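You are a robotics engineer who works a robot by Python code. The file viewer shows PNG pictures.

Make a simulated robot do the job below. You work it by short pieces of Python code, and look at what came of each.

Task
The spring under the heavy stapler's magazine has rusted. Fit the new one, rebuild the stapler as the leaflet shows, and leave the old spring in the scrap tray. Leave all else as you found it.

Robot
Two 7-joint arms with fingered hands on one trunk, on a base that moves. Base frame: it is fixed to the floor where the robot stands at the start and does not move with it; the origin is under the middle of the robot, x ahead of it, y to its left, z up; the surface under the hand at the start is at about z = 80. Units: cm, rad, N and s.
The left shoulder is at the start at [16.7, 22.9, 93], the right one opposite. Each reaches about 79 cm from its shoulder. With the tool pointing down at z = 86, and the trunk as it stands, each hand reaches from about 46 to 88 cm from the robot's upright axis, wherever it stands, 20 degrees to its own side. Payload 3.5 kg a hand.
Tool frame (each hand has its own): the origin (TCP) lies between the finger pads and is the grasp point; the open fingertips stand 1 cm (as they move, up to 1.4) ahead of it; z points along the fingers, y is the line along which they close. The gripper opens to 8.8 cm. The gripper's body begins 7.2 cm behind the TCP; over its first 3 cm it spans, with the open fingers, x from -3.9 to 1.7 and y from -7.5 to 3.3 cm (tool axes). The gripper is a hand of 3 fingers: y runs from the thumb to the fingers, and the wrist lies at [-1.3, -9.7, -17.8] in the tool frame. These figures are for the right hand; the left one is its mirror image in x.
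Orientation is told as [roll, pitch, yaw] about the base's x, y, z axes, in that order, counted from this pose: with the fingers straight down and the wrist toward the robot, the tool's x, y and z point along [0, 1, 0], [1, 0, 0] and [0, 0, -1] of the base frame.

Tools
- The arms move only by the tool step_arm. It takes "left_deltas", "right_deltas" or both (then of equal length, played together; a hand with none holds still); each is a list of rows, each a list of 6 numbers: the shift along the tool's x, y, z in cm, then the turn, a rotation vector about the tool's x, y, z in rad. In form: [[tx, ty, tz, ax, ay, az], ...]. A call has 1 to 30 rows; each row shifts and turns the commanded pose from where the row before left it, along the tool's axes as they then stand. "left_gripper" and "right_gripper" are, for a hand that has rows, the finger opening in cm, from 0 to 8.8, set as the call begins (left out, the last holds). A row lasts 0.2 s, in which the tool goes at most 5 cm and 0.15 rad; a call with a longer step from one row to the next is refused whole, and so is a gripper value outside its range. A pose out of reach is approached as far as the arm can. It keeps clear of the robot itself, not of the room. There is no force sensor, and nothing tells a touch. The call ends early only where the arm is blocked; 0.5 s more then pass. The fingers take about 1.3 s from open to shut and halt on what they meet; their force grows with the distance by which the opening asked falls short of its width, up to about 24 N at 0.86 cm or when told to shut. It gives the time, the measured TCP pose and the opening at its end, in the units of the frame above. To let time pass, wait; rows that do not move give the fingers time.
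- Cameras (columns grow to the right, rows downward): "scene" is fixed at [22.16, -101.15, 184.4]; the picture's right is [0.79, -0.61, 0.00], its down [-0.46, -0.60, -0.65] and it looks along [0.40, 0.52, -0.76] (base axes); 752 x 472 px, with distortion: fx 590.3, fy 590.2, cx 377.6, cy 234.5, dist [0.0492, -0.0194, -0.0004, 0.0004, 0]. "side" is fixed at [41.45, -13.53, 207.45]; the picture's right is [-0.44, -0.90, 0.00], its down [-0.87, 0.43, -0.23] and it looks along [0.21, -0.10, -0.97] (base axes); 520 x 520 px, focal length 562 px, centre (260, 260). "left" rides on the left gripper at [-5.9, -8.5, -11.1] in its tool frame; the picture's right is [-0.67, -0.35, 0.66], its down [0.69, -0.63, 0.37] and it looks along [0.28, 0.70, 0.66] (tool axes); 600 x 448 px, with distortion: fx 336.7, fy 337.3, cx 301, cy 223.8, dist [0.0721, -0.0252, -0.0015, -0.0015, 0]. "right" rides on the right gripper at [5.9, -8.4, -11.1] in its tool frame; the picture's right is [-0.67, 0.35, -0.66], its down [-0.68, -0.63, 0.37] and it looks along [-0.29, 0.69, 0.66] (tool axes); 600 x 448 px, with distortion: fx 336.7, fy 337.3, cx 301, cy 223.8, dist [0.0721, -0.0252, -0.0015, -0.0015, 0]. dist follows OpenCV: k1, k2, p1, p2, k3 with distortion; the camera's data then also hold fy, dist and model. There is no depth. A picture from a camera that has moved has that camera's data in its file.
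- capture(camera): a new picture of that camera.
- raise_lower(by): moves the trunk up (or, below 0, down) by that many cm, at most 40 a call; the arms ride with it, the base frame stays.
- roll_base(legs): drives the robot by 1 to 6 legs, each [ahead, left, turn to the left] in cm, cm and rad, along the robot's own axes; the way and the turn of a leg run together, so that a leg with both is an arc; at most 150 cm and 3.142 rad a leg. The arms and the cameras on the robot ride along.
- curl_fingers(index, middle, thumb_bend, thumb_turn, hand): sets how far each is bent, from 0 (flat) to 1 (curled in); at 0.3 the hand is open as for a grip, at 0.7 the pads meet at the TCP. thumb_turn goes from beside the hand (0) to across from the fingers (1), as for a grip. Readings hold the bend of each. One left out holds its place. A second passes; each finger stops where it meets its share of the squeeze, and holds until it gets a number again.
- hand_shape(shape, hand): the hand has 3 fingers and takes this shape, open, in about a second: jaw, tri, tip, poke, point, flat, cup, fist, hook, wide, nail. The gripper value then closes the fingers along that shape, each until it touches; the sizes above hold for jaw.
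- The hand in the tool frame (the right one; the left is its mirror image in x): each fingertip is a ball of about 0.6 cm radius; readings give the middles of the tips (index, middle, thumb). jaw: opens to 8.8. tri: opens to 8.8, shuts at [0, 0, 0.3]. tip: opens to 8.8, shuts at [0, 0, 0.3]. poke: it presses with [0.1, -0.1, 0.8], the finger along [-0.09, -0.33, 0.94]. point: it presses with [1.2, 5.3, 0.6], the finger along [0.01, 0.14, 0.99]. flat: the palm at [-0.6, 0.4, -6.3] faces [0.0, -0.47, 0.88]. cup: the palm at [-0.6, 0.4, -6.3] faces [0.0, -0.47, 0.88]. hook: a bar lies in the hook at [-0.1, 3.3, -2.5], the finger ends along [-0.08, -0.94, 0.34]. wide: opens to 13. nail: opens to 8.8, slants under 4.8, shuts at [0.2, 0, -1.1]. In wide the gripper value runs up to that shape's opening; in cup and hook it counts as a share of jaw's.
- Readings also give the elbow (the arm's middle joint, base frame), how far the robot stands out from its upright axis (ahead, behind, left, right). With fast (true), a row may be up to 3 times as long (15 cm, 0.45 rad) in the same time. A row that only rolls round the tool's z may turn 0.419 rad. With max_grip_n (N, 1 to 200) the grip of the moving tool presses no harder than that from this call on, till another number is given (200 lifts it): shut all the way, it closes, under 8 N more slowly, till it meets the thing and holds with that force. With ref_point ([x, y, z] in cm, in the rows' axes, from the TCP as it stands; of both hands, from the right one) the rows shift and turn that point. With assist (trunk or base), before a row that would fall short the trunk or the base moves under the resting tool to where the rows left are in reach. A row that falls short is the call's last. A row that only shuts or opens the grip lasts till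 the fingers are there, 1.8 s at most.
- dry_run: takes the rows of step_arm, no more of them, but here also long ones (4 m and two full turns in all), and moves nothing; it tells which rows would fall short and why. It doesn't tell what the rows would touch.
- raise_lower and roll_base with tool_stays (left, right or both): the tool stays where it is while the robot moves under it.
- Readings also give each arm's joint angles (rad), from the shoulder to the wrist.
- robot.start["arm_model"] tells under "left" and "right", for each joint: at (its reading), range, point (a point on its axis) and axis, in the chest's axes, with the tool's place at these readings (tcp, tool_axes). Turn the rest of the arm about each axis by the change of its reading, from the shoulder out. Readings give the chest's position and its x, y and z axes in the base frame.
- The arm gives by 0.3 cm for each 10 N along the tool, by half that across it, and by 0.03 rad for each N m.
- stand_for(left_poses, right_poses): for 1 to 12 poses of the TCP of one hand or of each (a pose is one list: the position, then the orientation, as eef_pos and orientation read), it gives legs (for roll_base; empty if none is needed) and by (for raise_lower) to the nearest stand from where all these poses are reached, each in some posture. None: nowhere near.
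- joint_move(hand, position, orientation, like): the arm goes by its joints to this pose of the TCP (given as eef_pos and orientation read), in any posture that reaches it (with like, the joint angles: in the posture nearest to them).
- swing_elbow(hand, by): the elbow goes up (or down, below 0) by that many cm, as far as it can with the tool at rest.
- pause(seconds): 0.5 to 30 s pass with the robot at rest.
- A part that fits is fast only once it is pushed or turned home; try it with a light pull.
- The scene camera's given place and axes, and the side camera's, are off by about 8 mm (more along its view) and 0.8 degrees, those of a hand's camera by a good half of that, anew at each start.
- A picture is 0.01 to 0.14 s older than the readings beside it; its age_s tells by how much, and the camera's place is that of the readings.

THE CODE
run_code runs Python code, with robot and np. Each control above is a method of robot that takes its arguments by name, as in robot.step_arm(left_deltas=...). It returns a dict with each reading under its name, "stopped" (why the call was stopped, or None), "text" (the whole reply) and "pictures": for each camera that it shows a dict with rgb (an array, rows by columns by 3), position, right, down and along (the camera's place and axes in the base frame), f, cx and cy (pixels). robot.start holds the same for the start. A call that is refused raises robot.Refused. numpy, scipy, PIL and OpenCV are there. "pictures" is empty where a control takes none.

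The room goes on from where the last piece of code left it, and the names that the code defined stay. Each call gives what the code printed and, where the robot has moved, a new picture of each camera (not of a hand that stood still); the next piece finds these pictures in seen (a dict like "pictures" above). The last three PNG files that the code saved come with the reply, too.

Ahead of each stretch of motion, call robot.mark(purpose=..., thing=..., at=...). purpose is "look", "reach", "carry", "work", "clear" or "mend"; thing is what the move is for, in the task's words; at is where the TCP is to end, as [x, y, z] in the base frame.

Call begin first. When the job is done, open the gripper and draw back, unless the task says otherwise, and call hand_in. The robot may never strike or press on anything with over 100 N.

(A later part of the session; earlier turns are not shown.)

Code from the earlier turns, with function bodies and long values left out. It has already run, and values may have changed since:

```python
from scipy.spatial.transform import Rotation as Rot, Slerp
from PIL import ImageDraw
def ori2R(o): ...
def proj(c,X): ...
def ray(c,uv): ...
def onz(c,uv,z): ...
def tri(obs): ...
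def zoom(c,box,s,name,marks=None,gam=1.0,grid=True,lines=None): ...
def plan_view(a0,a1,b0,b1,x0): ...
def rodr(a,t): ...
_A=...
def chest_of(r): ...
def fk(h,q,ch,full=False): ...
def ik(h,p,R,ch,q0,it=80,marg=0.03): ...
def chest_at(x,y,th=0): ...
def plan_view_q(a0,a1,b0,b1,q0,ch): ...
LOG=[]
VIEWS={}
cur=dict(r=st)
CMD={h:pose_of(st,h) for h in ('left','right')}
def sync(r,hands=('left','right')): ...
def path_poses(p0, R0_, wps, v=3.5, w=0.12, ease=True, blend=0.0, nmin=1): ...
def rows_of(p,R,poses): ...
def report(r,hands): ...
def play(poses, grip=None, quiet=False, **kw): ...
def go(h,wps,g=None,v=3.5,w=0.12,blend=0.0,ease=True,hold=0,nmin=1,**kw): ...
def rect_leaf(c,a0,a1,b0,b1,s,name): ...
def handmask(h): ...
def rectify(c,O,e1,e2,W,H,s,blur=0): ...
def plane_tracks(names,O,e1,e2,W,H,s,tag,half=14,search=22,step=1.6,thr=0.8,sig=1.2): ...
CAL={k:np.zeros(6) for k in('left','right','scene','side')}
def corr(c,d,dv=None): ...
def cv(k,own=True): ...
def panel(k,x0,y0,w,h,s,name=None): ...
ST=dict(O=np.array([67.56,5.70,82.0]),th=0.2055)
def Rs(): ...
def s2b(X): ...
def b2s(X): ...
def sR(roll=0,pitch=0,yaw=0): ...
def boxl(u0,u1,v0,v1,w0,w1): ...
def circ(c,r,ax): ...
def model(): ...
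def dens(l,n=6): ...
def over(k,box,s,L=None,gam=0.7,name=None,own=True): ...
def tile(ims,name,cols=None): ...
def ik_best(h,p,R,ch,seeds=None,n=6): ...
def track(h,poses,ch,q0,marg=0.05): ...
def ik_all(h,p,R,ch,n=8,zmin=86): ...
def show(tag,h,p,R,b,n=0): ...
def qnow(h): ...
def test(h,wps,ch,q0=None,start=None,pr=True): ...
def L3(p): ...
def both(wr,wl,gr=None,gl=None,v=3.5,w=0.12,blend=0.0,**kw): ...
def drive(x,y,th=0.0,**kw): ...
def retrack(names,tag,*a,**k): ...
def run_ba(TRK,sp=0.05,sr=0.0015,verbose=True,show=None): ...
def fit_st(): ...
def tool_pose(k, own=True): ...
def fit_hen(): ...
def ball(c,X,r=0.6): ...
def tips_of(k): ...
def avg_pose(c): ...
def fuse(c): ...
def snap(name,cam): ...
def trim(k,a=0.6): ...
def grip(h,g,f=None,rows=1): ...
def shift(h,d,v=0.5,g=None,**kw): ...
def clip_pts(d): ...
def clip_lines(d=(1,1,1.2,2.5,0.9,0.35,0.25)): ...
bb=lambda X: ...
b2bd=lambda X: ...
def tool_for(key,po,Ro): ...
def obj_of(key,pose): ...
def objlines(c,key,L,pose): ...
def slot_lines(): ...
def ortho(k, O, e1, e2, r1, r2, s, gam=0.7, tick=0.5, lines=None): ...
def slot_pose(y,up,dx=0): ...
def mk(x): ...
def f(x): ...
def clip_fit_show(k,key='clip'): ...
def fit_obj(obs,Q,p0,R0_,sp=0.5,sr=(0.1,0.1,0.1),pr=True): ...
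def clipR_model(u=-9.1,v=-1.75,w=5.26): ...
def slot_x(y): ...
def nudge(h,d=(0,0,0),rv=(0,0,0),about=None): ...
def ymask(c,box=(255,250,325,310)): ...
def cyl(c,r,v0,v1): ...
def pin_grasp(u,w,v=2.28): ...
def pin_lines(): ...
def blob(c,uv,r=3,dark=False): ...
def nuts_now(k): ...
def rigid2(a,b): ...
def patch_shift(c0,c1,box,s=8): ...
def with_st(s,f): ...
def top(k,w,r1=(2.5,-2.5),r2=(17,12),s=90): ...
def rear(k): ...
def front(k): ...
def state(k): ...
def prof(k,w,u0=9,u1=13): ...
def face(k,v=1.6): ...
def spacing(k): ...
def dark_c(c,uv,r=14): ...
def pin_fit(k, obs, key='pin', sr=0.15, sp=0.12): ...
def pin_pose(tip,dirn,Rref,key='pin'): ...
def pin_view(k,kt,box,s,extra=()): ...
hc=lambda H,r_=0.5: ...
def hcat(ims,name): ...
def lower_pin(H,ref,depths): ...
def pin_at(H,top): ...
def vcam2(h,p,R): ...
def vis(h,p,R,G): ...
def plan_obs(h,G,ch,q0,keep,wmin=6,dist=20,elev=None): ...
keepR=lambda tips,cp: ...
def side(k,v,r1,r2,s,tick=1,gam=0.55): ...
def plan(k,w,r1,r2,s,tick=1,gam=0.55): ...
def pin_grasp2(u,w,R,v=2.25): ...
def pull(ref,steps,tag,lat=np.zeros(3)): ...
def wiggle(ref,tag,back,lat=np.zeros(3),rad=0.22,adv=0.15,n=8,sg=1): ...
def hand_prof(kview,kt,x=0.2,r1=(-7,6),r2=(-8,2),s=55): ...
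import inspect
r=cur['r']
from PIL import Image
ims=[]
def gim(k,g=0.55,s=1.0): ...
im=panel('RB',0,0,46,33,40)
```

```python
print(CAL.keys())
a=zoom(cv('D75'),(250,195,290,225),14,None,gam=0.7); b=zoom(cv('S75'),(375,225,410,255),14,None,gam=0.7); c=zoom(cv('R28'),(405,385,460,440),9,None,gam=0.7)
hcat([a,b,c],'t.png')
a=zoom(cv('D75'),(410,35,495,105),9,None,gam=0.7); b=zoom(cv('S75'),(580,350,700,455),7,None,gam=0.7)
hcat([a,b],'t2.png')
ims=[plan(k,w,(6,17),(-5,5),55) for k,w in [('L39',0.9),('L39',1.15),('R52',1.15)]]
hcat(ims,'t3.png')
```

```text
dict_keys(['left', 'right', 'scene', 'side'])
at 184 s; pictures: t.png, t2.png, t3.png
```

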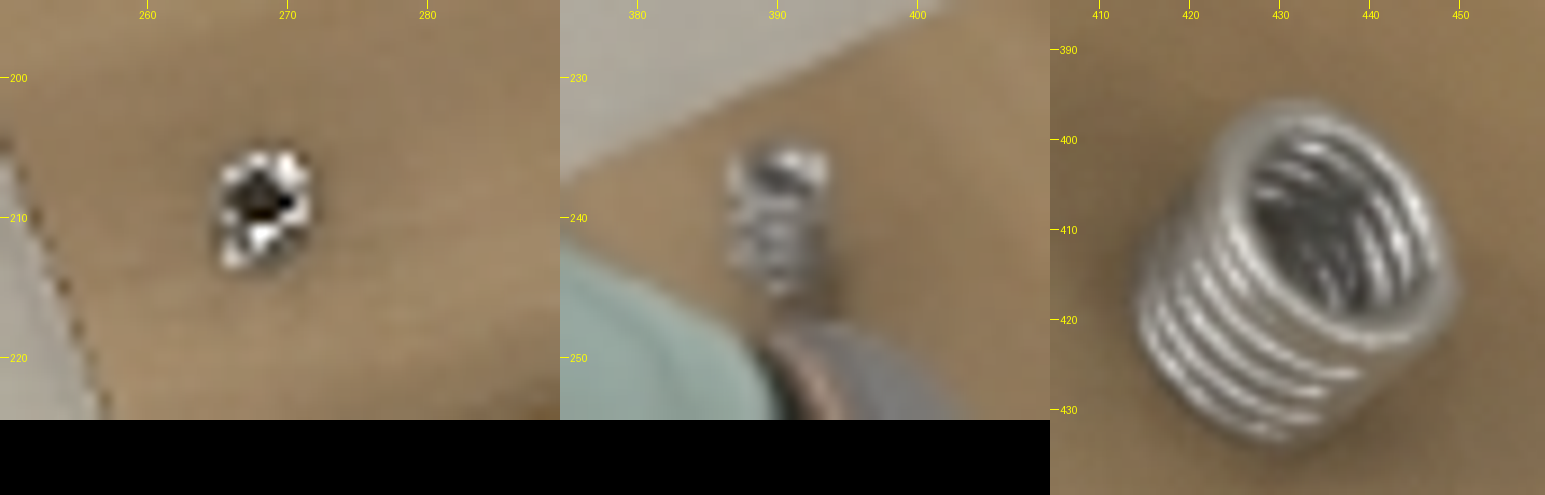

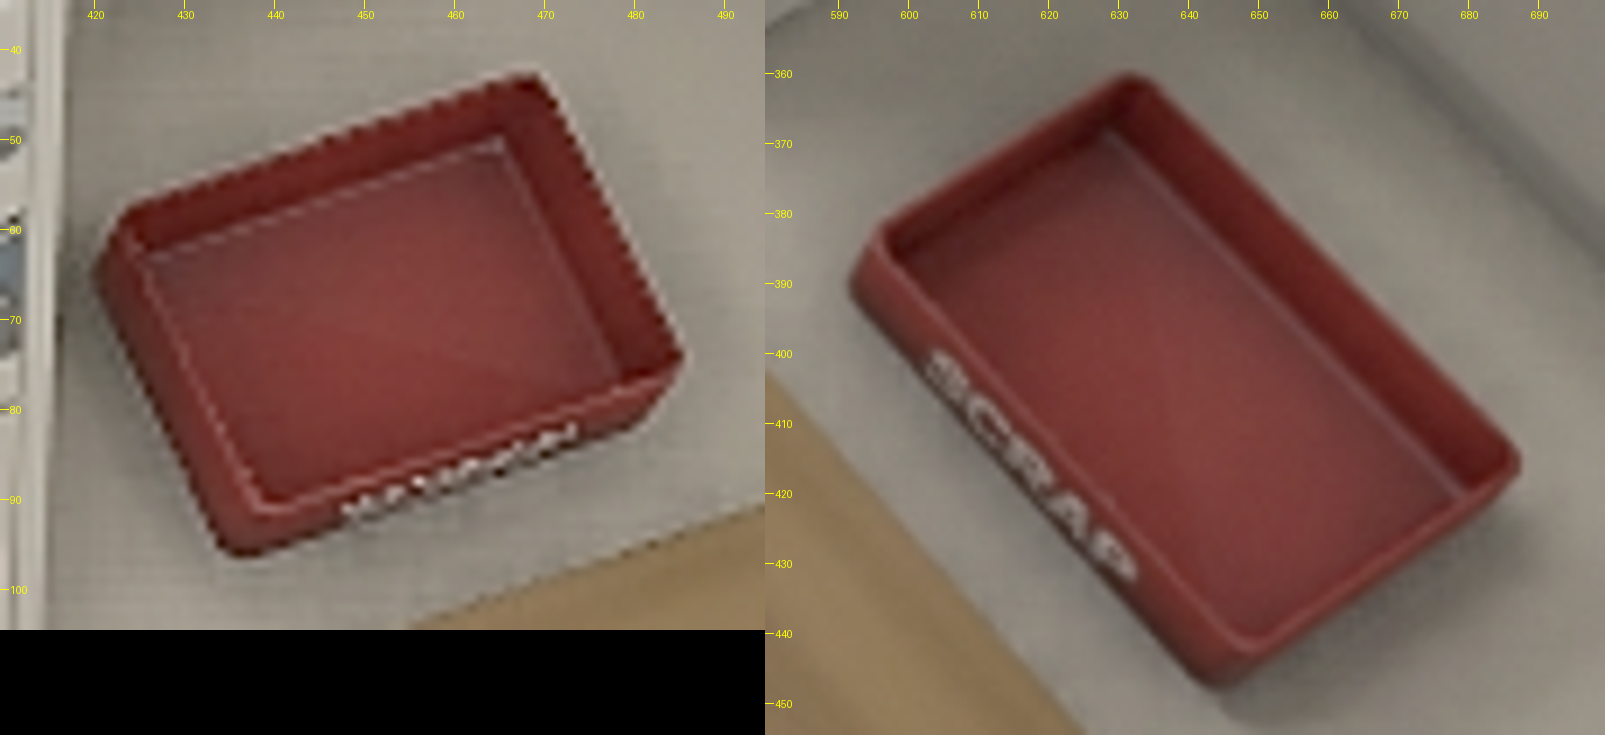

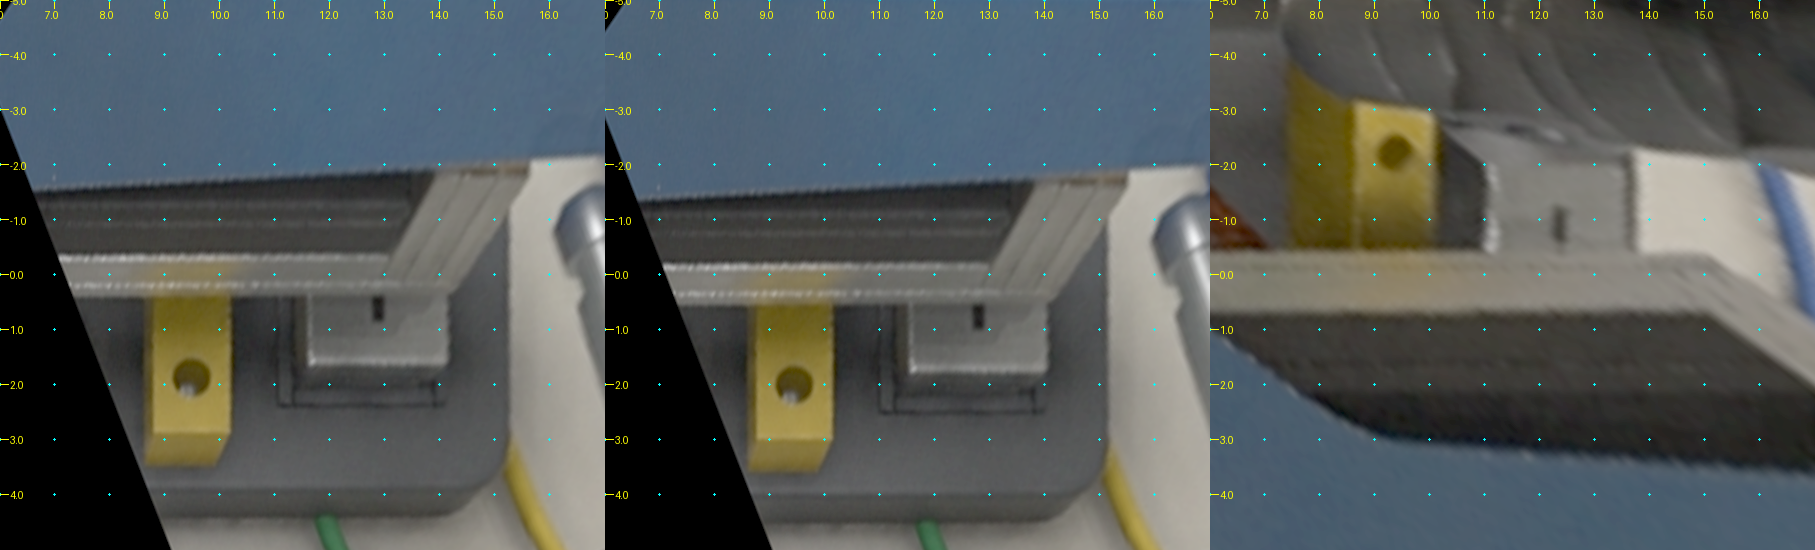

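```python
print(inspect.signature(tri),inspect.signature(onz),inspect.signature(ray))
cD,cS=cv('D75'),cv('S75')
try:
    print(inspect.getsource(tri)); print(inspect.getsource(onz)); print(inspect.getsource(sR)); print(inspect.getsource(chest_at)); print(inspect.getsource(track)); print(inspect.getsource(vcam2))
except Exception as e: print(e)
print(_A['left']['rg'].T,_A['right']['rg'].T)
```

```text
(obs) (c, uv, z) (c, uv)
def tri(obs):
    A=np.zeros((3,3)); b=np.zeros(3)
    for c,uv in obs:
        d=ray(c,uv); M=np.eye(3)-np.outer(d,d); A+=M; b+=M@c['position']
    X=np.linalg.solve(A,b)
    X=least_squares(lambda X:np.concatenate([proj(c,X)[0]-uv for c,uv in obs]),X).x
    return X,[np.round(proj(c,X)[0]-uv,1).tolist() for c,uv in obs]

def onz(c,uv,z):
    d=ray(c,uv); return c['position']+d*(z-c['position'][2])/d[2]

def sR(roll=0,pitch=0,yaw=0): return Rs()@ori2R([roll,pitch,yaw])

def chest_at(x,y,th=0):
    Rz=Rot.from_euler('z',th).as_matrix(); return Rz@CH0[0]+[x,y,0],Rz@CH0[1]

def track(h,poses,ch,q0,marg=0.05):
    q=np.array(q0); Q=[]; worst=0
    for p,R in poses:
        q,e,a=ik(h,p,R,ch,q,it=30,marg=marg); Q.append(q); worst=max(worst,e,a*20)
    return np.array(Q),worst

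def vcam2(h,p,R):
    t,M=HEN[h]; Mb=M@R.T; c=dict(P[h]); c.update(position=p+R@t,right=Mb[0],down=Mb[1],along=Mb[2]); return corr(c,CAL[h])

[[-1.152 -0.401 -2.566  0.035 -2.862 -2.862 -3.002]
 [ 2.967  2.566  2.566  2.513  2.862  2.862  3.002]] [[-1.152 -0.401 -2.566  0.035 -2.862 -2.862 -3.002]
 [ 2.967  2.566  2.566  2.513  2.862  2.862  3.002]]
at 184 s; pictures: none, as the robot has not moved
```

```python
cD,cS=cv('D75'),cv('S75')
TRAY=[]
for a,b in [((423,58.5),(631,360)),((469,42.5),(687,416)),((485.5,74.5),(649,443)),((439,91.5),(595.5,383))]:
    X,e=tri([(cD,np.array(a)),(cS,np.array(b))]); TRAY.append(X); print(X.round(1),e)
TRAY=np.array(TRAY)
X,e=tri([(cD,np.array((268.4,208.4))),(cS,np.array((390.2,237.0)))]); print('spring top',X.round(2),e)
X,e=tri([(cD,np.array((268.4,208.4))),(cS,np.array((390.2,237.0))),(cv('R28'),np.array((436.5,409.5)))]); print('spring top',X.round(2),e)
print(onz(cv('R28'),np.array((436.5,409.5)),82.28))
NEW=X.copy()
def RH(roll,yaw,sup): return sR(roll,0,yaw)@Rot.from_euler('z',sup).as_matrix()
TIPH=np.array([-1.2,5.2,0.0])
def Hpose(ball,roll,yaw,sup):
    R=RH(roll,yaw,sup); return s2b(ball)-R@TIPH,R
def bestik(h,p,R,ch,n=25,seed=0):
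    rg=_A[h]['rg']; rs=np.random.RandomState(seed); out=[]
    for i in range(n):
        q0=rg[:,0]+rs.rand(7)*(rg[:,1]-rg[:,0]) if i else qnow(h)
        q,e,a=ik(h,p,R,ch,q0,it=60)
        if e<0.05 and a<0.01:
            m=np.minimum(q-rg[:,0],rg[:,1]-q).min(); out.append((round(m,2),q.round(2),fk(h,q,ch,True)[3][3].round(0)))
    return sorted(out,key=lambda t:-t[0])
for sup in (0,0.5,1.0):
    R=RH(-1.2,0,sup); print(sup,(Rs().T@R).round(2).T)
```

```text
[ 93.3 -85.6  82.9] [[0.1, 0.6], [0.4, -0.3]]
[ 92.1 -98.2  82.7] [[0.1, 0.6], [0.4, -0.3]]
[ 82.7 -97.2  82.8] [[0.0, 0.5], [0.3, -0.2]]
[ 84.1 -84.6  83. ] [[-0.1, -0.6], [-0.4, 0.2]]
spring top [ 76.01 -34.07  82.79] [[-0.0, -0.1], [-0.1, 0.0]]
spring top [ 75.96 -34.1   82.83] [[0.2, 0.0], [-0.1, 0.1], [-0.0, -0.1]]
[ 76.215 -34.261  82.28 ]
0 [[ 0.    0.36 -0.93]
 [ 1.   -0.    0.  ]
 [ 0.   -0.93 -0.36]]
0.5 [[ 0.48  0.32 -0.82]
 [ 0.88 -0.17  0.45]
 [ 0.   -0.93 -0.36]]
1.0 [[ 0.84  0.2  -0.5 ]
 [ 0.54 -0.3   0.78]
 [ 0.   -0.93 -0.36]]
at 184 s; pictures: none, as the robot has not moved
```

```python
def spring_lines(base,axis=(0,0,1),r=0.78,h=2.3,ri=None):
    a=np.array(axis,float); a/=np.linalg.norm(a); e1=np.cross(a,[0.3,1,0.1]); e1/=np.linalg.norm(e1); e2=np.cross(a,e1); t=np.linspace(0,2*np.pi,40)
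    C=lambda z,r:np.array(base)+a*z+r*(np.outer(np.cos(t),e1)+np.outer(np.sin(t),e2))
    return [C(0,r),C(h,r)]+([C(h,ri)] if ri else [])
cand=[k for k in VIEWS if VIEWS[k]['hand'] in('left','right')]
out=[]
for k in cand:
    c=cv(k); d=NEW-c['position']
    if d@c['along']>0:
        uv=proj(c,NEW)[0]
        if 10<uv[0]<590 and 10<uv[1]<440: out.append((k,uv.round(0),round(np.linalg.norm(d))))
print(out)
ims=[]
for k,uv,dd in out[:12]:
    c=cv(k); hw=int(900/dd); u,v=int(uv[0]),int(uv[1]+hw*0.1)
    im=zoom(c,(u-hw,v-hw,u+hw,v+hw),200/hw,None,gam=0.7,lines=[proj(c,l) for l in spring_lines([75.96,-34.1,80.28],h=2.5)]); ImageDraw.Draw(im).text((30,30),k); ims.append(im)
tile(ims,'t.png',4)
ims=[]
for k in ['R44','R52']:
    c=cv(k); ims.append(zoom(c,(225,220,280,275),14,None,gam=0.55,lines=[proj(c,l) for l in spring_lines(s2b((6.4,0,0)),h=2.0)]))
hcat(ims,'t2.png')
```

```text
[('R0', array([321., 257.]), 53), ('R1', array([121., 194.]), 41), ('R28', array([436., 409.]), 25), ('L44', array([228., 126.]), 55), ('L45', array([212., 109.]), 54), ('L46', array([214., 111.]), 54), ('L47', array([219., 116.]), 54), ('L48', array([217., 113.]), 54), ('L49', array([213., 110.]), 54), ('L50', array([213., 108.]), 54), ('L51', array([212., 108.]), 54), ('L52', array([230., 128.]), 55)]
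at 184 s; pictures: t.png, t2.png
```

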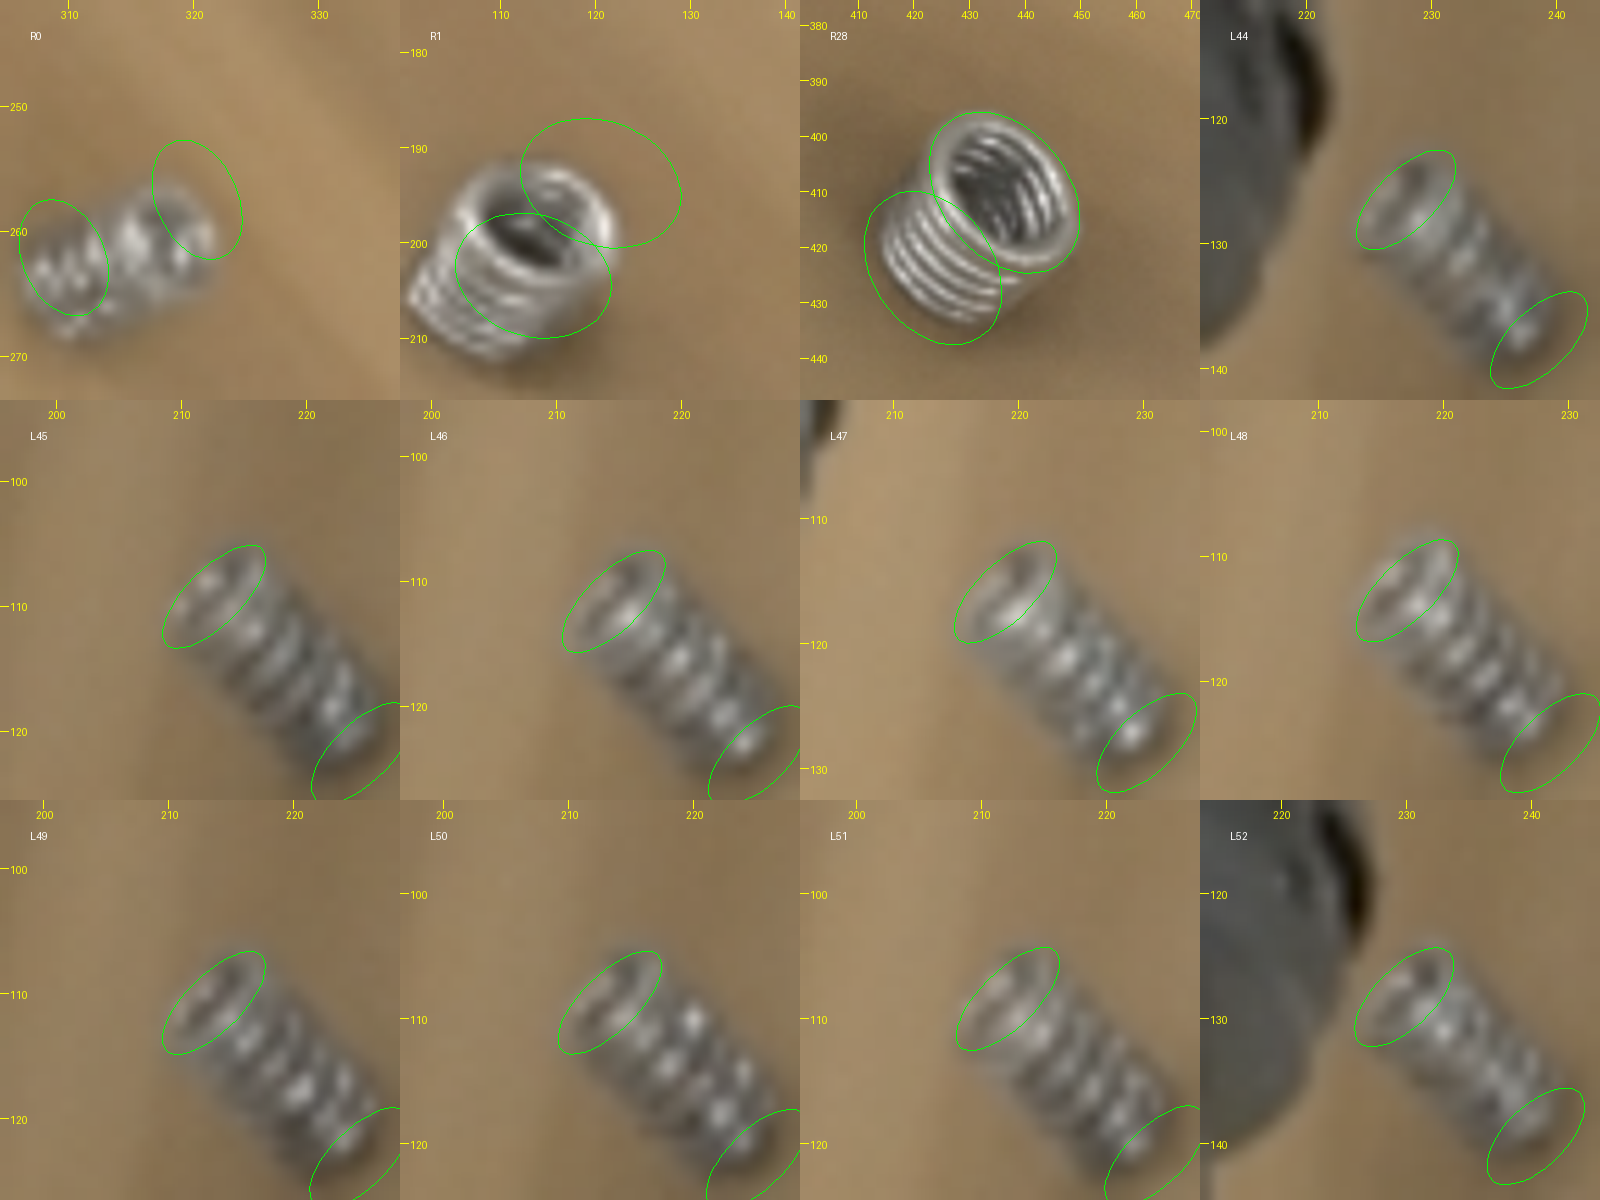

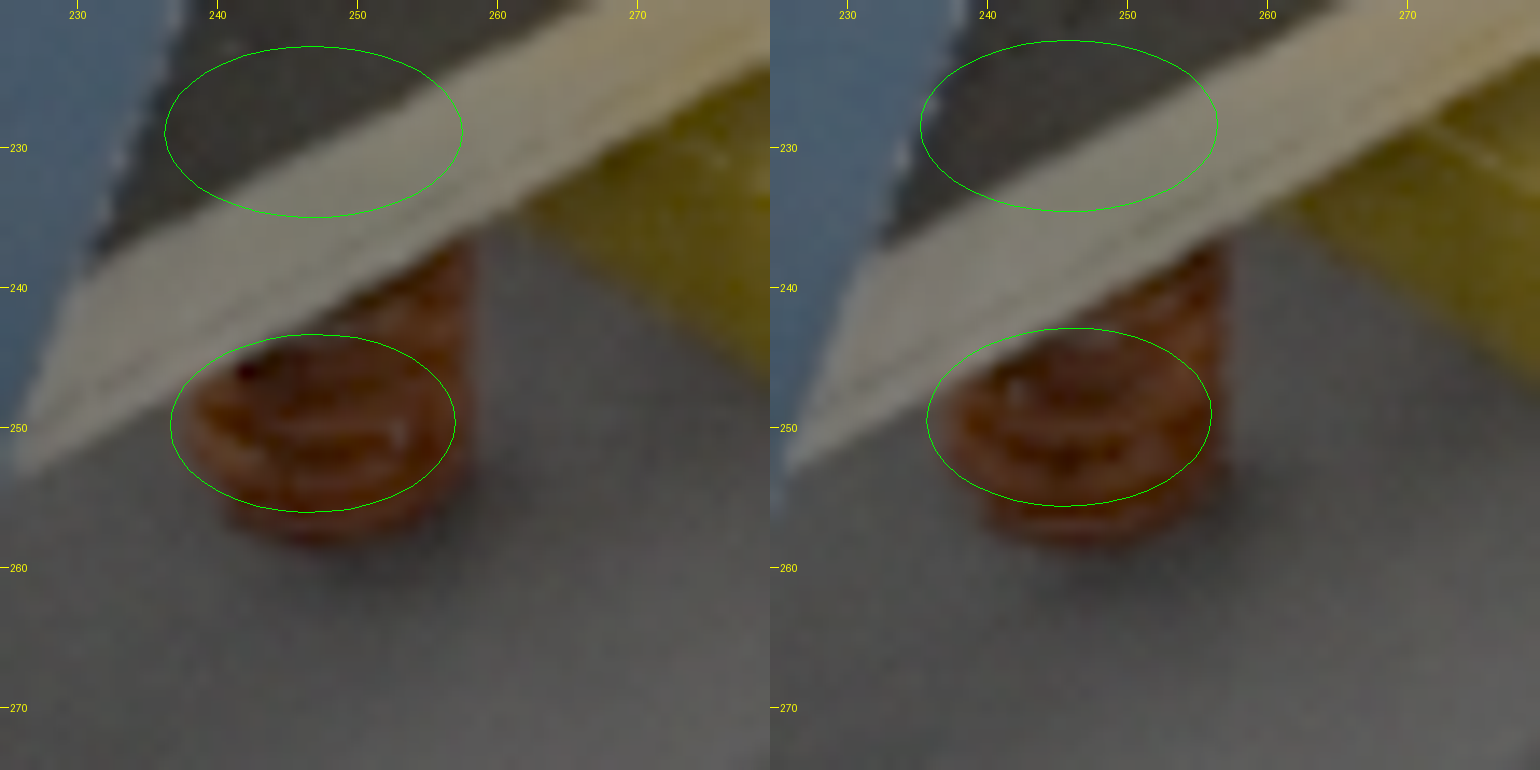

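```python
TC=TRAY.mean(0); print(TC)
def summ(o,n=2): 
    if not o: return 'none'
    o=[t for t in o if t[2][2]>90] or o
    return ' | '.join('%s %s el%s'%t for t in o[:n])
for bx,by in [(13,-4),(13,-12),(15,-20)]:
    ch=chest_at(bx,by); print('BASE',bx,by)
    for roll,yaw,sup in [(-1.15,0,0),(-1.25,0,-0.35),(-1.3,0,-0.7),(-1.25,0.3,-0.35)]:
        p,R=Hpose((11.1,0.5,1.15),roll,yaw,sup); print(' H',roll,yaw,sup,summ(bestik('left',p,R,ch,14),1))
    for roll,yaw in [(1.15,0.0),(1.15,0.22),(1.25,0.22)]:
        print(' S',roll,yaw,summ(bestik('right',s2b((6.4,0,1.5)),sR(roll,0,yaw),ch,14),1))
    for yaw in (0,-0.5,-1.0):
        print(' N',yaw,summ(bestik('right',np.array([76,-34.1,82.3]),ori2R([1.15,0,yaw]),ch,10),1))
    for ori in ([0.9,0,-1.6],[1.15,0,-1.8],[0.5,-0.5,-1.2]):
        print(' T',ori,summ(bestik('right',np.array([86.5,-88,83.5]),ori2R(ori),ch,6),1))
```

```text
[ 88.025 -91.383  82.859]
BASE 13 -4
 H -1.15 0 0 0.09 [ 2.42  1.54 -2.19  2.28  2.77  0.52  0.09] el[ 46.  43. 102.]
 H -1.25 0 -0.35 0.23 [ 1.73  1.57 -1.23  2.28 -2.56  0.64 -0.61] el[45. 45. 95.]
 H -1.3 0 -0.7 0.32 [ 2.15  1.56 -1.59  2.19 -2.06  0.63 -0.62] el[ 46.  44. 100.]
 H -1.25 0.3 -0.35 0.13 [ 2.01  1.42 -1.5   2.38  0.81 -1.18 -2.77] el[49. 42. 97.]
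 S 1.15 0.0 0.21 [ 2.29  0.89 -1.83  1.79 -0.19 -0.19 -2.8 ] el[ 58. -36. 101.]
 S 1.15 0.22 0.13 [ 2.08  0.87 -1.56  1.61 -0.55  0.24 -2.88] el[ 59. -37.  95.]
 S 1.25 0.22 0.57 [ 2.33  0.82 -2.    1.6  -1.92 -0.42 -0.92] el[ 58. -34. 101.]
 N 0 0.19 [-0.3   2.37  0.13  1.58 -1.91 -0.96 -0.65] el[ 43. -49. 105.]
 N -0.5 0.22 [ 2.54  0.23  2.35  2.1   0.03 -2.11 -0.23] el[ 57. -20. 104.]
 N -1.0 0.06 [ 2.34 -0.34  2.11  2.36  0.27 -1.65  0.14] el[53. -7. 93.]
 T [0.9, 0, -1.6] none
 T [1.15, 0, -1.8] none
 T [0.5, -0.5, -1.2] none
BASE 13 -12
 H -1.15 0 0 0.28 [ 2.48  1.78 -2.29  2.2  -0.51 -0.21 -2.67] el[ 40.  39. 100.]
 H -1.25 0 -0.35 0.33 [ 0.87  1.62 -0.32  2.18  1.41 -0.61  2.22] el[39. 40. 91.]
 H -1.3 0 -0.7 0.4 [ 1.15  1.63 -0.48  2.11  1.79 -0.84  2.38] el[41. 40. 93.]
 H -1.25 0.3 -0.35 0.04 [ 2.65 -0.36  2.32  2.36  0.06 -1.91  0.35] el[ 49. -11. 100.]
 S 1.15 0.0 0.22 [ 2.35  0.63 -1.85  1.61 -0.07 -0.25 -2.78] el[ 59. -36. 101.]
 S 1.15 0.22 0.16 [ 2.16  0.64 -1.63  1.43 -0.47  0.17 -2.84] el[ 60. -37.  96.]
 S 1.25 0.22 0.11 [ 2.05  0.63 -1.5   1.42 -0.47  0.18 -2.89] el[ 61. -38.  93.]
 N 0 0.4 [ 2.34  1.68 -2.16  1.87  0.37  0.4   2.38] el[ 42. -62. 100.]
 N -0.5 0.19 [ 2.57 -0.09  2.38  2.23  0.2  -2.05 -0.12] el[ 54. -19. 101.]
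 N -1.0 0.14 [ 0.97 -0.17  0.36  2.38  0.33 -1.77  1.63] el[ 43. -28.  64.]
 T [0.9, 0, -1.6] none
 T [1.15, 0, -1.8] 0.43 [ 1.75  1.45 -1.63  0.63 -2.43  0.55 -0.7 ] el[ 48. -60.  93.]
 T [0.5, -0.5, -1.2] 0.37 [ 1.71  1.39 -1.39  0.41 -1.98  0.41 -2.18] el[ 49. -59.  92.]
BASE 15 -20
 H -1.15 0 0 0.41 [ 0.65  2.09 -0.55  2.1   1.09  0.31  1.82] el[ 36.  31. 103.]
 H -1.25 0 -0.35 0.47 [-0.42  1.81  0.79  2.05 -1.15  0.32 -1.95] el[35. 33. 97.]
 H -1.3 0 -0.7 0.43 [ 1.63  1.98 -1.2   2.08 -1.09  0.56 -1.74] el[ 36.  32. 100.]
 H -1.25 0.3 -0.35 0.24 [-0.01  1.79  0.46  2.27 -2.49  0.6  -0.62] el[35. 33. 96.]
 S 1.15 0.0 0.32 [ 2.03  0.4  -1.34  1.43 -2.54  0.51 -1.07] el[ 62. -39.  91.]
 S 1.15 0.22 0.19 [ 2.25  0.4  -1.69  1.26 -0.35  0.1  -2.81] el[ 62. -38.  97.]
 S 1.25 0.22 0.15 [ 2.14  0.4  -1.57  1.26 -0.38  0.09 -2.86] el[ 62. -39.  94.]
 N 0 0.45 [ 1.33  1.55 -0.88  2.06 -1.57  0.27 -1.98] el[ 46. -71.  91.]
 N -0.5 0.05 [ 1.38  1.51 -0.92  2.37  0.59 -1.    2.95] el[ 47. -70.  91.]
 N -1.0 0.1 [ 1.3   1.02 -0.75  2.42  0.9  -2.21 -2.88] el[ 54. -62.  80.]
 T [0.9, 0, -1.6] 0.56 [ 1.67  1.68 -1.34  1.13  1.16 -0.85  2.45] el[ 44. -71.  96.]
 T [1.15, 0, -1.8] 0.03 [ 2.07  1.66 -1.98  1.25 -2.83  0.91 -0.35] el[ 45. -70.  98.]
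 T [0.5, -0.5, -1.2] 0.13 [ 1.68  1.69 -1.41  1.2  -2.73  0.78 -1.47] el[ 44. -71.  96.]
at 184 s; pictures: none, as the robot has not moved
```

```python
print('table edge',[onz(cD,np.array(p),80).round(1) for p in [(40,437),(240,362),(365,318)]])
BS=(14,-19); chS=chest_at(*BS); ch_now=chest_of(cur['r']); bx,by,_=cur['r']['robot x, y, heading']
off=np.array([bx-BS[0],by-BS[1],0])
HO=(-1.3,-0.25,-0.6)
pH,RHh=Hpose((11.1,0.5,1.15),*HO); pHpre,_=Hpose((11.5,7,16.5),*HO)
print('angle',np.linalg.norm(Rot.from_matrix(CMD['left'][1].T@RHh).as_rotvec()), 'pre now',(pHpre+off).round(1))
p0,R0_=CMD['left']
Rm=Slerp([0,1],Rot.from_matrix([R0_,RHh]))(0.12).as_matrix()
wl=[(p0+[-1,1.5,6],Rm),(pHpre+off,RHh)]
q=test('left',wl,ch_now)
q=test('left',[(Hpose((11.5,7,6),*HO)),(pH,RHh),Hpose((10.8,0.5,4.4),*HO)],chS,q0=q,start=(pHpre,RHh))
print('right')
pr,Rr=CMD['right']; RS=sR(1.15,0,0.22); pS=s2b((6.4,0,1.45))
q=test('right',[(pS-RS[:,2]*9+[0,0,2],RS),(pS,RS),(pS-RS[:,2]*7,RS),(np.array([72,-45,96]),ori2R([0.9,0,-0.4])),(np.array([84,-87,92]),ori2R([0.7,0,-1.5])),(np.array([87,-89.5,82]),ori2R([0.65,0,-1.6])),(np.array([84,-87,92]),ori2R([0.7,0,-1.5])),(np.array([73,-45,94]),ori2R([1.0,0,-0.3])),(np.array([76,-34.1,82.3]),ori2R([1.15,0,-0.3])),(np.array([75,-30,90]),ori2R([1.15,0,-0.1])),(pS,RS)],chS,start=(pr-off,Rr))
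for l in LOG[-200::8]:
    rr=l[1]; print(np.round(rr['right_eef_pos']),np.round(rr['right_orientation'],1),np.round(rr['right_elbow']),'|',np.round(rr['left_eef_pos']),np.round(rr['left_orientation'],1),np.round(rr['left_elbow']))
```

```text
table edge [array([52.7, 33.1, 80. ]), array([ 47.6, -12.7,  80. ]), array([ 43.7, -42.4,  80. ])]
angle 2.5935231268080243 pre now [ 69.6  -9.6 100.4]
   left [ 70.9 -51.8  95.6] q [ 2.22  0.64 -1.    1.72  1.59 -1.72  0.97] el [ 58. -18. 101.] miss 0.00
   left [ 69.6  -9.6 100.4] q [ 0.85  1.78  0.07  1.54  2.81 -1.45  1.61] el [35.  9. 97.] miss 0.00
   left [72.2 14.8 89.9] q [ 0.5   1.59  0.31  1.66  2.61 -1.32  1.51] el [37. 34. 90.] miss 0.00
   left [73.4  8.4 85.1] q [ 0.65  1.55  0.05  1.83  2.4  -1.06  1.54] el [38. 34. 89.] miss 0.00
   left [73.1  8.3 88.3] q [ 0.68  1.61  0.07  1.83  2.46 -1.09  1.58] el [38. 34. 91.] miss 0.00
right
   right [77.5 -0.1 89.2] q [ 1.96  0.56 -1.1   1.29 -1.43  0.63 -2.4 ] el [ 62. -44.  91.] miss 0.00
   right [73.9  7.3 83.5] q [ 1.96  0.39 -1.23  1.24 -1.59  0.43 -2.14] el [ 61. -38.  89.] miss 0.00
   right [76.7  1.5 86.4] q [ 1.93  0.53 -1.14  1.29 -1.46  0.56 -2.36] el [ 62. -43.  90.] miss 0.00
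   right [ 72 -45  96] q [ 2.12  2.   -1.26  2.18 -1.75  0.86 -1.79] el [ 34. -71. 100.] miss 0.00
   right [ 84 -87  92] q [ 1.98  1.65 -1.36  0.93 -2.24  1.17 -1.86] el [ 45. -69.  99.] miss 0.00
   right [ 87.  -89.5  82. ] q [ 1.81  1.42 -1.38  0.6  -2.17  0.99 -1.78] el [ 50. -66.  94.] miss 0.00
   right [ 84 -87  92] q [ 1.99  1.65 -1.37  0.93 -2.24  1.16 -1.86] el [ 45. -68.  99.] miss 0.00
   right [ 73 -45  94] q [ 2.06  2.01 -1.36  2.14 -1.49  0.58 -1.95] el [ 34. -71. 100.] miss 0.00
   right [ 76.  -34.1  82.3] q [ 1.39  1.59 -0.97  2.23 -2.81  0.53 -0.76] el [ 44. -70.  93.] miss 0.00
   right [ 75 -30  90] q [ 1.83  1.6  -1.2   2.16 -2.11  0.41 -1.26] el [ 46. -68.  97.] miss 0.00
   right [73.9  7.3 83.5] q [ 2.05  0.41 -1.38  1.24 -1.38  0.32 -2.17] el [ 61. -38.  91.] miss 0.00
[ 85. -50.  92.] [ 0.3 -0.3 -0.3] [ 48. -72.  98.] | [ 63.  -6. 114.] [0. 0. 0.] [ 45.  15. 113.]
[ 78. -59.  86.] [ 0.4  0.  -1.7] [ 43. -54. 100.] | [79. 18. 92.] [-0.7  0.   0.2] [43. 45. 99.]
[ 77. -58.  87.] [ 0.4  0.  -1.7] [ 42. -54. 100.] | [79. 18. 92.] [-0.7  0.   0.2] [43. 45. 99.]
[ 79. -53.  84.] [ 0.4 -0.  -1.7] [ 45. -52.  99.] | [79. 18. 92.] [-0.7  0.   0.2] [44. 45. 98.]
[ 74. -25.  93.] [0.7 0.  0. ] [ 41. -54. 101.] | [80. 15. 90.] [-0.8  0.   0.2] [45. 44. 98.]
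[ 74. -25.  93.] [0.7 0.  0. ] [ 41. -54. 101.] | [81. 15. 90.] [-0.8  0.   0.2] [46. 44. 97.]
[ 74. -25.  93.] [0.7 0.  0. ] [ 41. -54. 101.] | [80. 17. 90.] [-0.8  0.   0.2] [44. 45. 97.]
[ 73. -69.  93.] [0.7 0.  0. ] [ 40. -98. 101.] | [ 61. -39. 104.] [-0.2 -0.  -1.3] [ 52.  -8. 104.]
[70. -3. 89.] [ 0.7 -0.2  0.6] [ 54. -46.  98.] | [63.  5. 90.] [-0.2 -0.  -1.3] [53. 39. 97.]
[58. -5. 89.] [ 0.7 -0.2  0.6] [ 42. -47.  98.] | [58.  8. 85.] [-0.8  0.4  0.2] [33. 43. 98.]
[58. -5. 89.] [ 0.7 -0.2  0.6] [ 42. -47.  98.] | [58.  7. 85.] [-0.8  0.3  0.2] [33. 43. 97.]
[58. -5. 89.] [ 0.7 -0.2  0.6] [ 42. -47.  98.] | [58.  9. 85.] [-0.8  0.4  0.2] [31. 44. 98.]
[ 73. -65.  93.] [0.7 0.  0. ] [ 39. -94. 101.] | [ 74. -53.  86.] [ 0.7 -0.1 -1.2] [ 59. -19.  95.]
at 184 s; pictures: none, as the robot has not moved
```

```python
robot.mark(purpose='reach',thing="the stapler's magazine",at=L3(pH))
r=go('left',wl,v=4.0,w=0.135,blend=1.5)
print(r['left_joint angles'],r['left_elbow'])
if not r['stopped']:
    r=robot.hand_shape(shape='point',hand='left'); cur['r']=r; print(r['left_fingertips'],r['left_bend'],r['left_finger_gap'])
snap('L76','left');snap('R76','right');snap('S76','scene');snap('D76','side')
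```

```text
left p [ 69.91  -9.48 100.63] o [-1.247  0.576  0.171] gap 2.43 err [0.338 0.166 0.181] [-0.001  0.001  0.001] q [ 0.859  1.852  0.021  1.534  2.889 -1.405  1.552]
[0.859, 1.852, 0.021, 1.534, 2.889, -1.405, 1.552] [34.74, 9.09, 98.73]
[[-1.05, 5.44, 0.01], [0.8, -0.61, -4.31], [-1.58, 2.8, -2.27]] [0.28, 0.96, 1.0, 0.6] 0.01
at 190 s; pictures: scene, left, side
```

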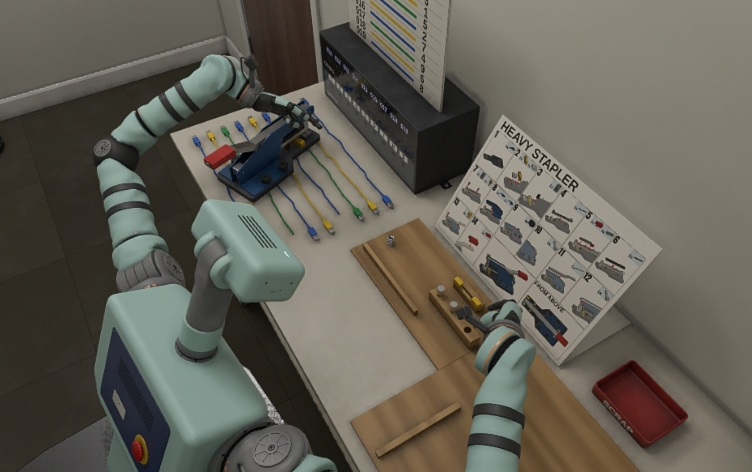

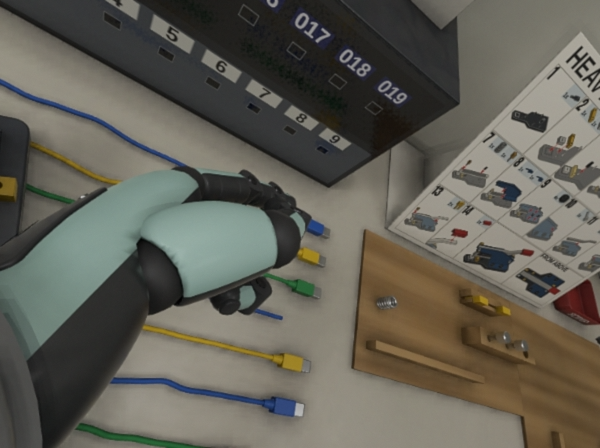

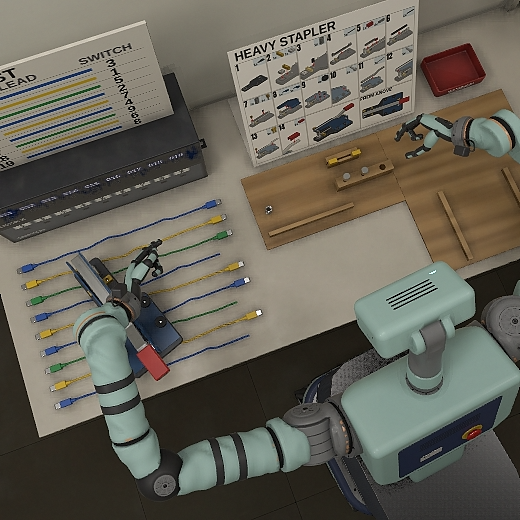

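```python
TIPH=np.array([-1.05,5.44,0.01]); HO=(-1.3,-0.5,-0.35)
r=drive(*BS)
snap('L77','left');snap('R77','right'); trim('L77',1); trim('R77',1)
ch=chest_of(cur['r']); 
wl=[Hpose((12.8,6.0,9),*HO),Hpose((12.4,4.6,3.0),*HO)]
RS=sR(1.15,0,0.22); pS=s2b((6.4,0,1.45)); pSpre=pS-RS[:,2]*6.5+[0,0,0.8]
pr,Rr=CMD['right']
wr=[(pSpre+[0,-12,4],Slerp([0,1],Rot.from_matrix([Rr,RS]))(0.7).as_matrix()),(pSpre,RS)]
test('left',wl+[Hpose((11,0.5,1.15),*HO),Hpose((10.7,0.5,4.4),*HO)],ch); test('right',wr+[(pS,RS)],ch)
print(b2s(pSpre))
over('L77',(0,0,600,448),2.5,name='t.png')
```

```text
base [14.86, -19.07, 0.003] None
trim left [ 0.03  0.05 -0.  ] [ 0.7  1.4 -0.3]
trim right [ 0.07 -0.03 -0.04] [ 0.1 -0.4 -0.4]
   left [73.3 15.8 91.9] q [ 0.89  1.44  0.07  1.41  2.81 -1.62  1.19] el [42. 33. 88.] miss 0.00
   left [73.3 14.3 85.9] q [ 0.77  1.35  0.1   1.5   2.7  -1.52  1.1 ] el [41. 33. 84.] miss 0.00
   left [72.9 10.  84.1] q [ 0.74  1.3   0.07  1.64  2.58 -1.37  1.12] el [41. 33. 82.] miss 0.00
   left [72.6  9.9 87.3] q [ 0.78  1.36  0.08  1.65  2.62 -1.39  1.18] el [41. 33. 84.] miss 0.00
   right [ 76.5 -10.1  91. ] q [ 2.04  0.95 -1.23  1.67 -1.61  0.63 -2.04] el [ 59. -53.  96.] miss 0.00
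   right [76.5  1.9 87. ] q [ 1.93  0.54 -1.16  1.32 -1.47  0.53 -2.31] el [ 62. -43.  90.] miss 0.00
   right [73.9  7.3 83.5] q [ 1.96  0.41 -1.26  1.28 -1.59  0.4  -2.1 ] el [ 62. -39.  90.] miss 0.00
[ 7.695 -5.79   4.905]
at 193 s; pictures: scene, right, left, side, t.png
```

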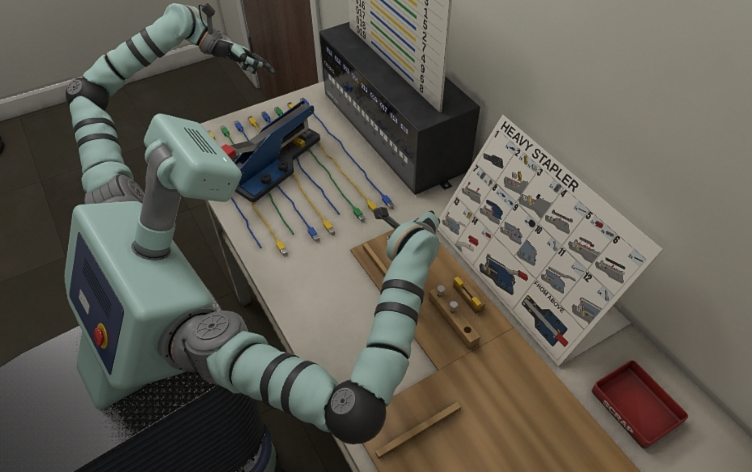

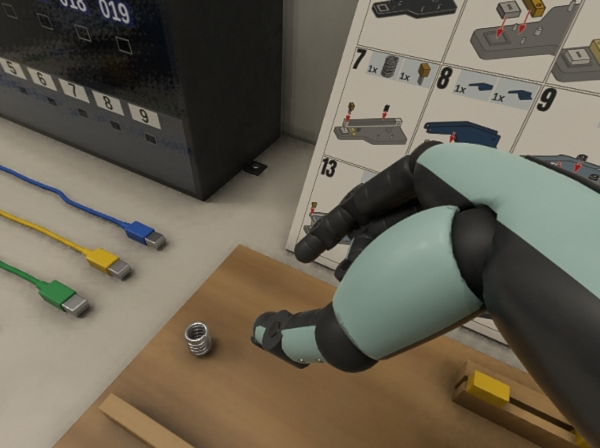

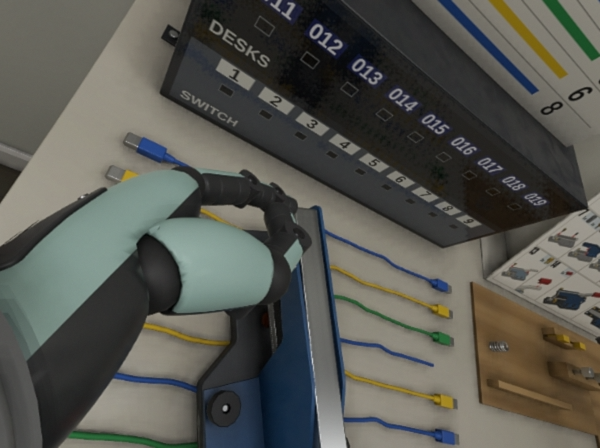

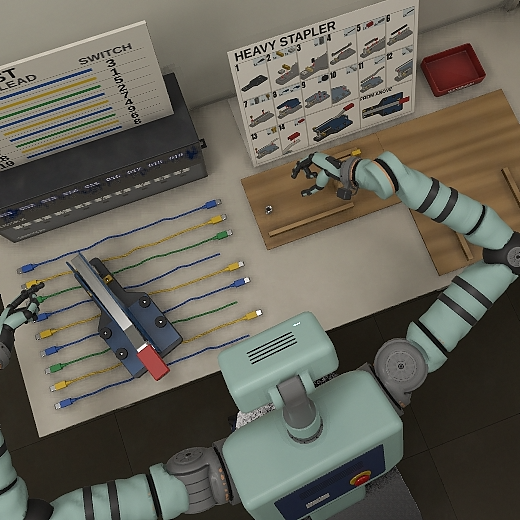

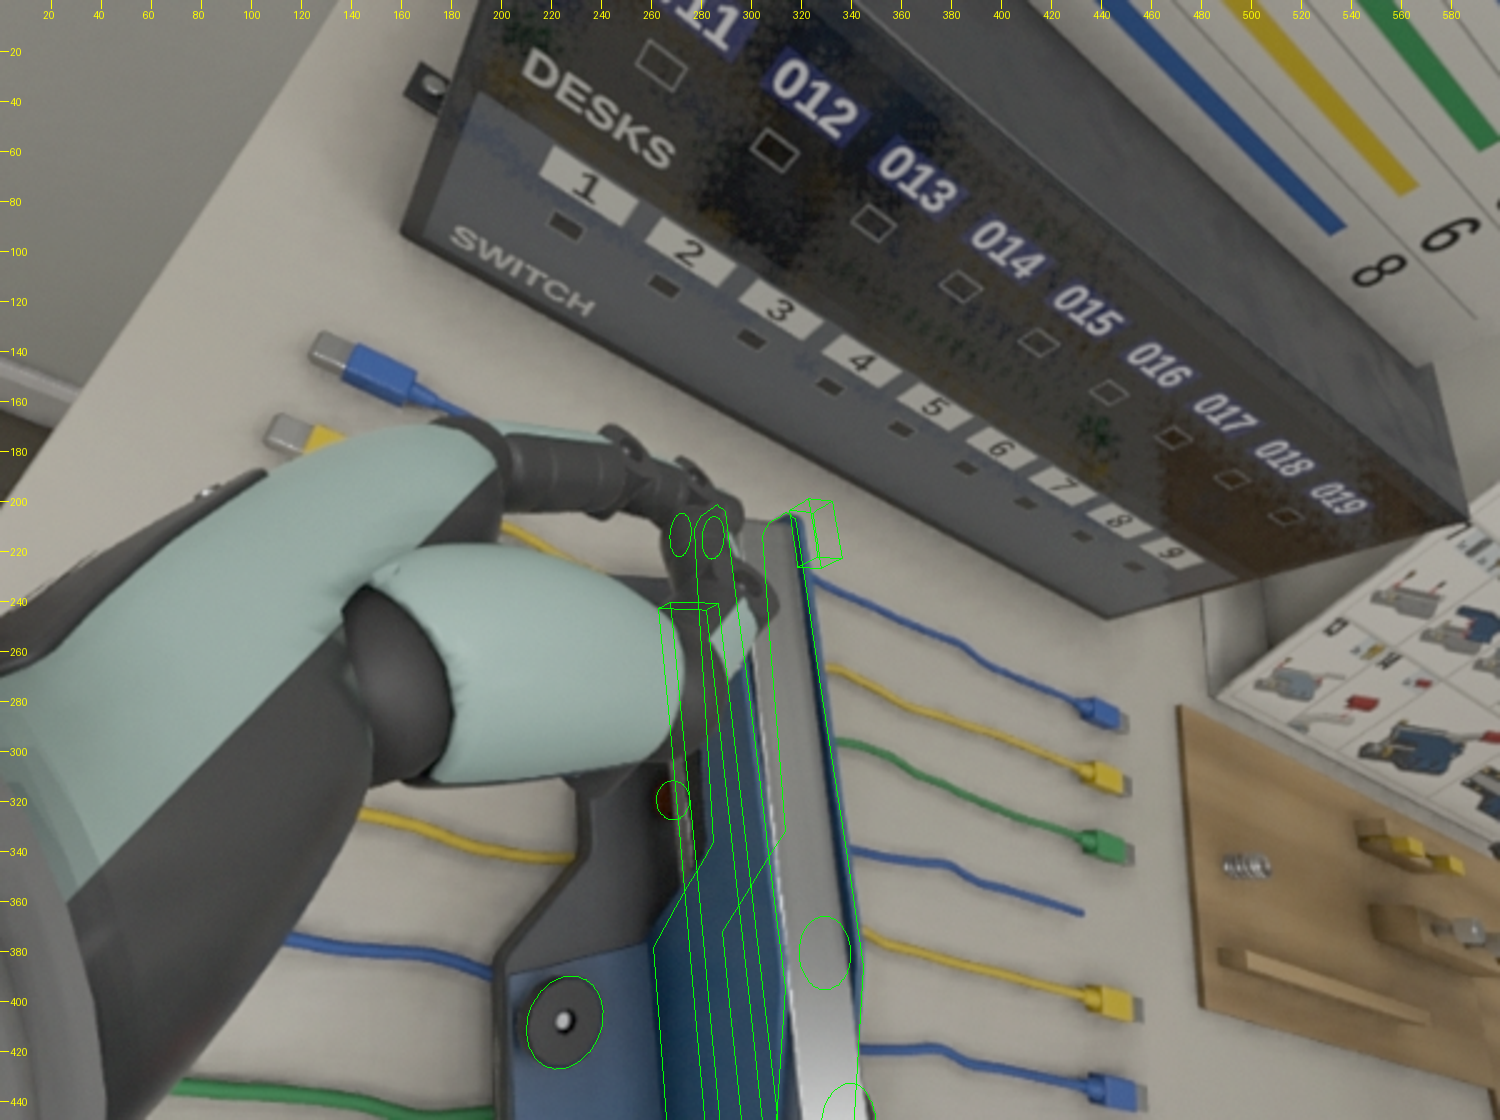

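```python
print(cur['r']['left_fingertips'],cur['r']['left_bend'])
TIPH=np.array(cur['r']['left_fingertips'][0])
wl=[Hpose((12.8,6.0,9),*HO),Hpose((12.6,5.0,5.0),*HO)]
pSpre=pS-RS[:,2]*7.5+[0,0,1.2]
wr=[(pSpre+[0,-12,3.5],Slerp([0,1],Rot.from_matrix([Rr,RS]))(0.7).as_matrix()),(pSpre,RS)]
robot.mark(purpose='reach',thing="the stapler's magazine and the rusty spring under it",at=L3(Hpose((11,0.5,1.15),*HO)[0]))
r=both(wr,wl,gr=1.9,v=3.5,w=0.1,blend=1.5)
print(r['left_elbow'],r['right_elbow'],r['left_fingertips'],r['right_fingertips'])
snap('L78','left');snap('R78','right');snap('S78','scene');snap('D78','side')
hcat([over('L78',(150,120,450,448),3.2,gam=0.6),over('R78',(100,60,400,388),3.2,gam=0.6)],'t.png')
```

```text
[[-1.17, 5.31, -0.03], [0.83, -0.6, -4.77], [-1.47, 2.53, -2.26]] [0.29, 1.0, 0.99, 0.87]
right p [76.78  1.05 87.62] o [ 1.147 -0.001  0.455] gap 1.79 err [-0.137 -0.066 -0.168] [-0.002 -0.002 -0.004] q [ 1.946  0.583 -1.152  1.367 -1.491  0.546 -2.276]
left p [73.28 14.68 87.82] o [-1.287  0.341 -0.163] gap 8.07 err [-0.175 -0.073  0.059] [-0.003  0.005  0.001] q [ 0.796  1.307  0.194  1.503  2.674 -1.621  1.227]
[41.53, 32.61, 83.42] [62.14, -43.68, 91.16] [[-1.23, 5.3, -0.04], [0.83, -0.6, -4.77], [-1.5, 2.63, -2.17]] [[0.14, 1.54, 0.47], [-0.81, -0.4, -3.99], [0.05, -1.61, 0.31]]
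at 197 s; pictures: scene, right, left, side, t.png
```

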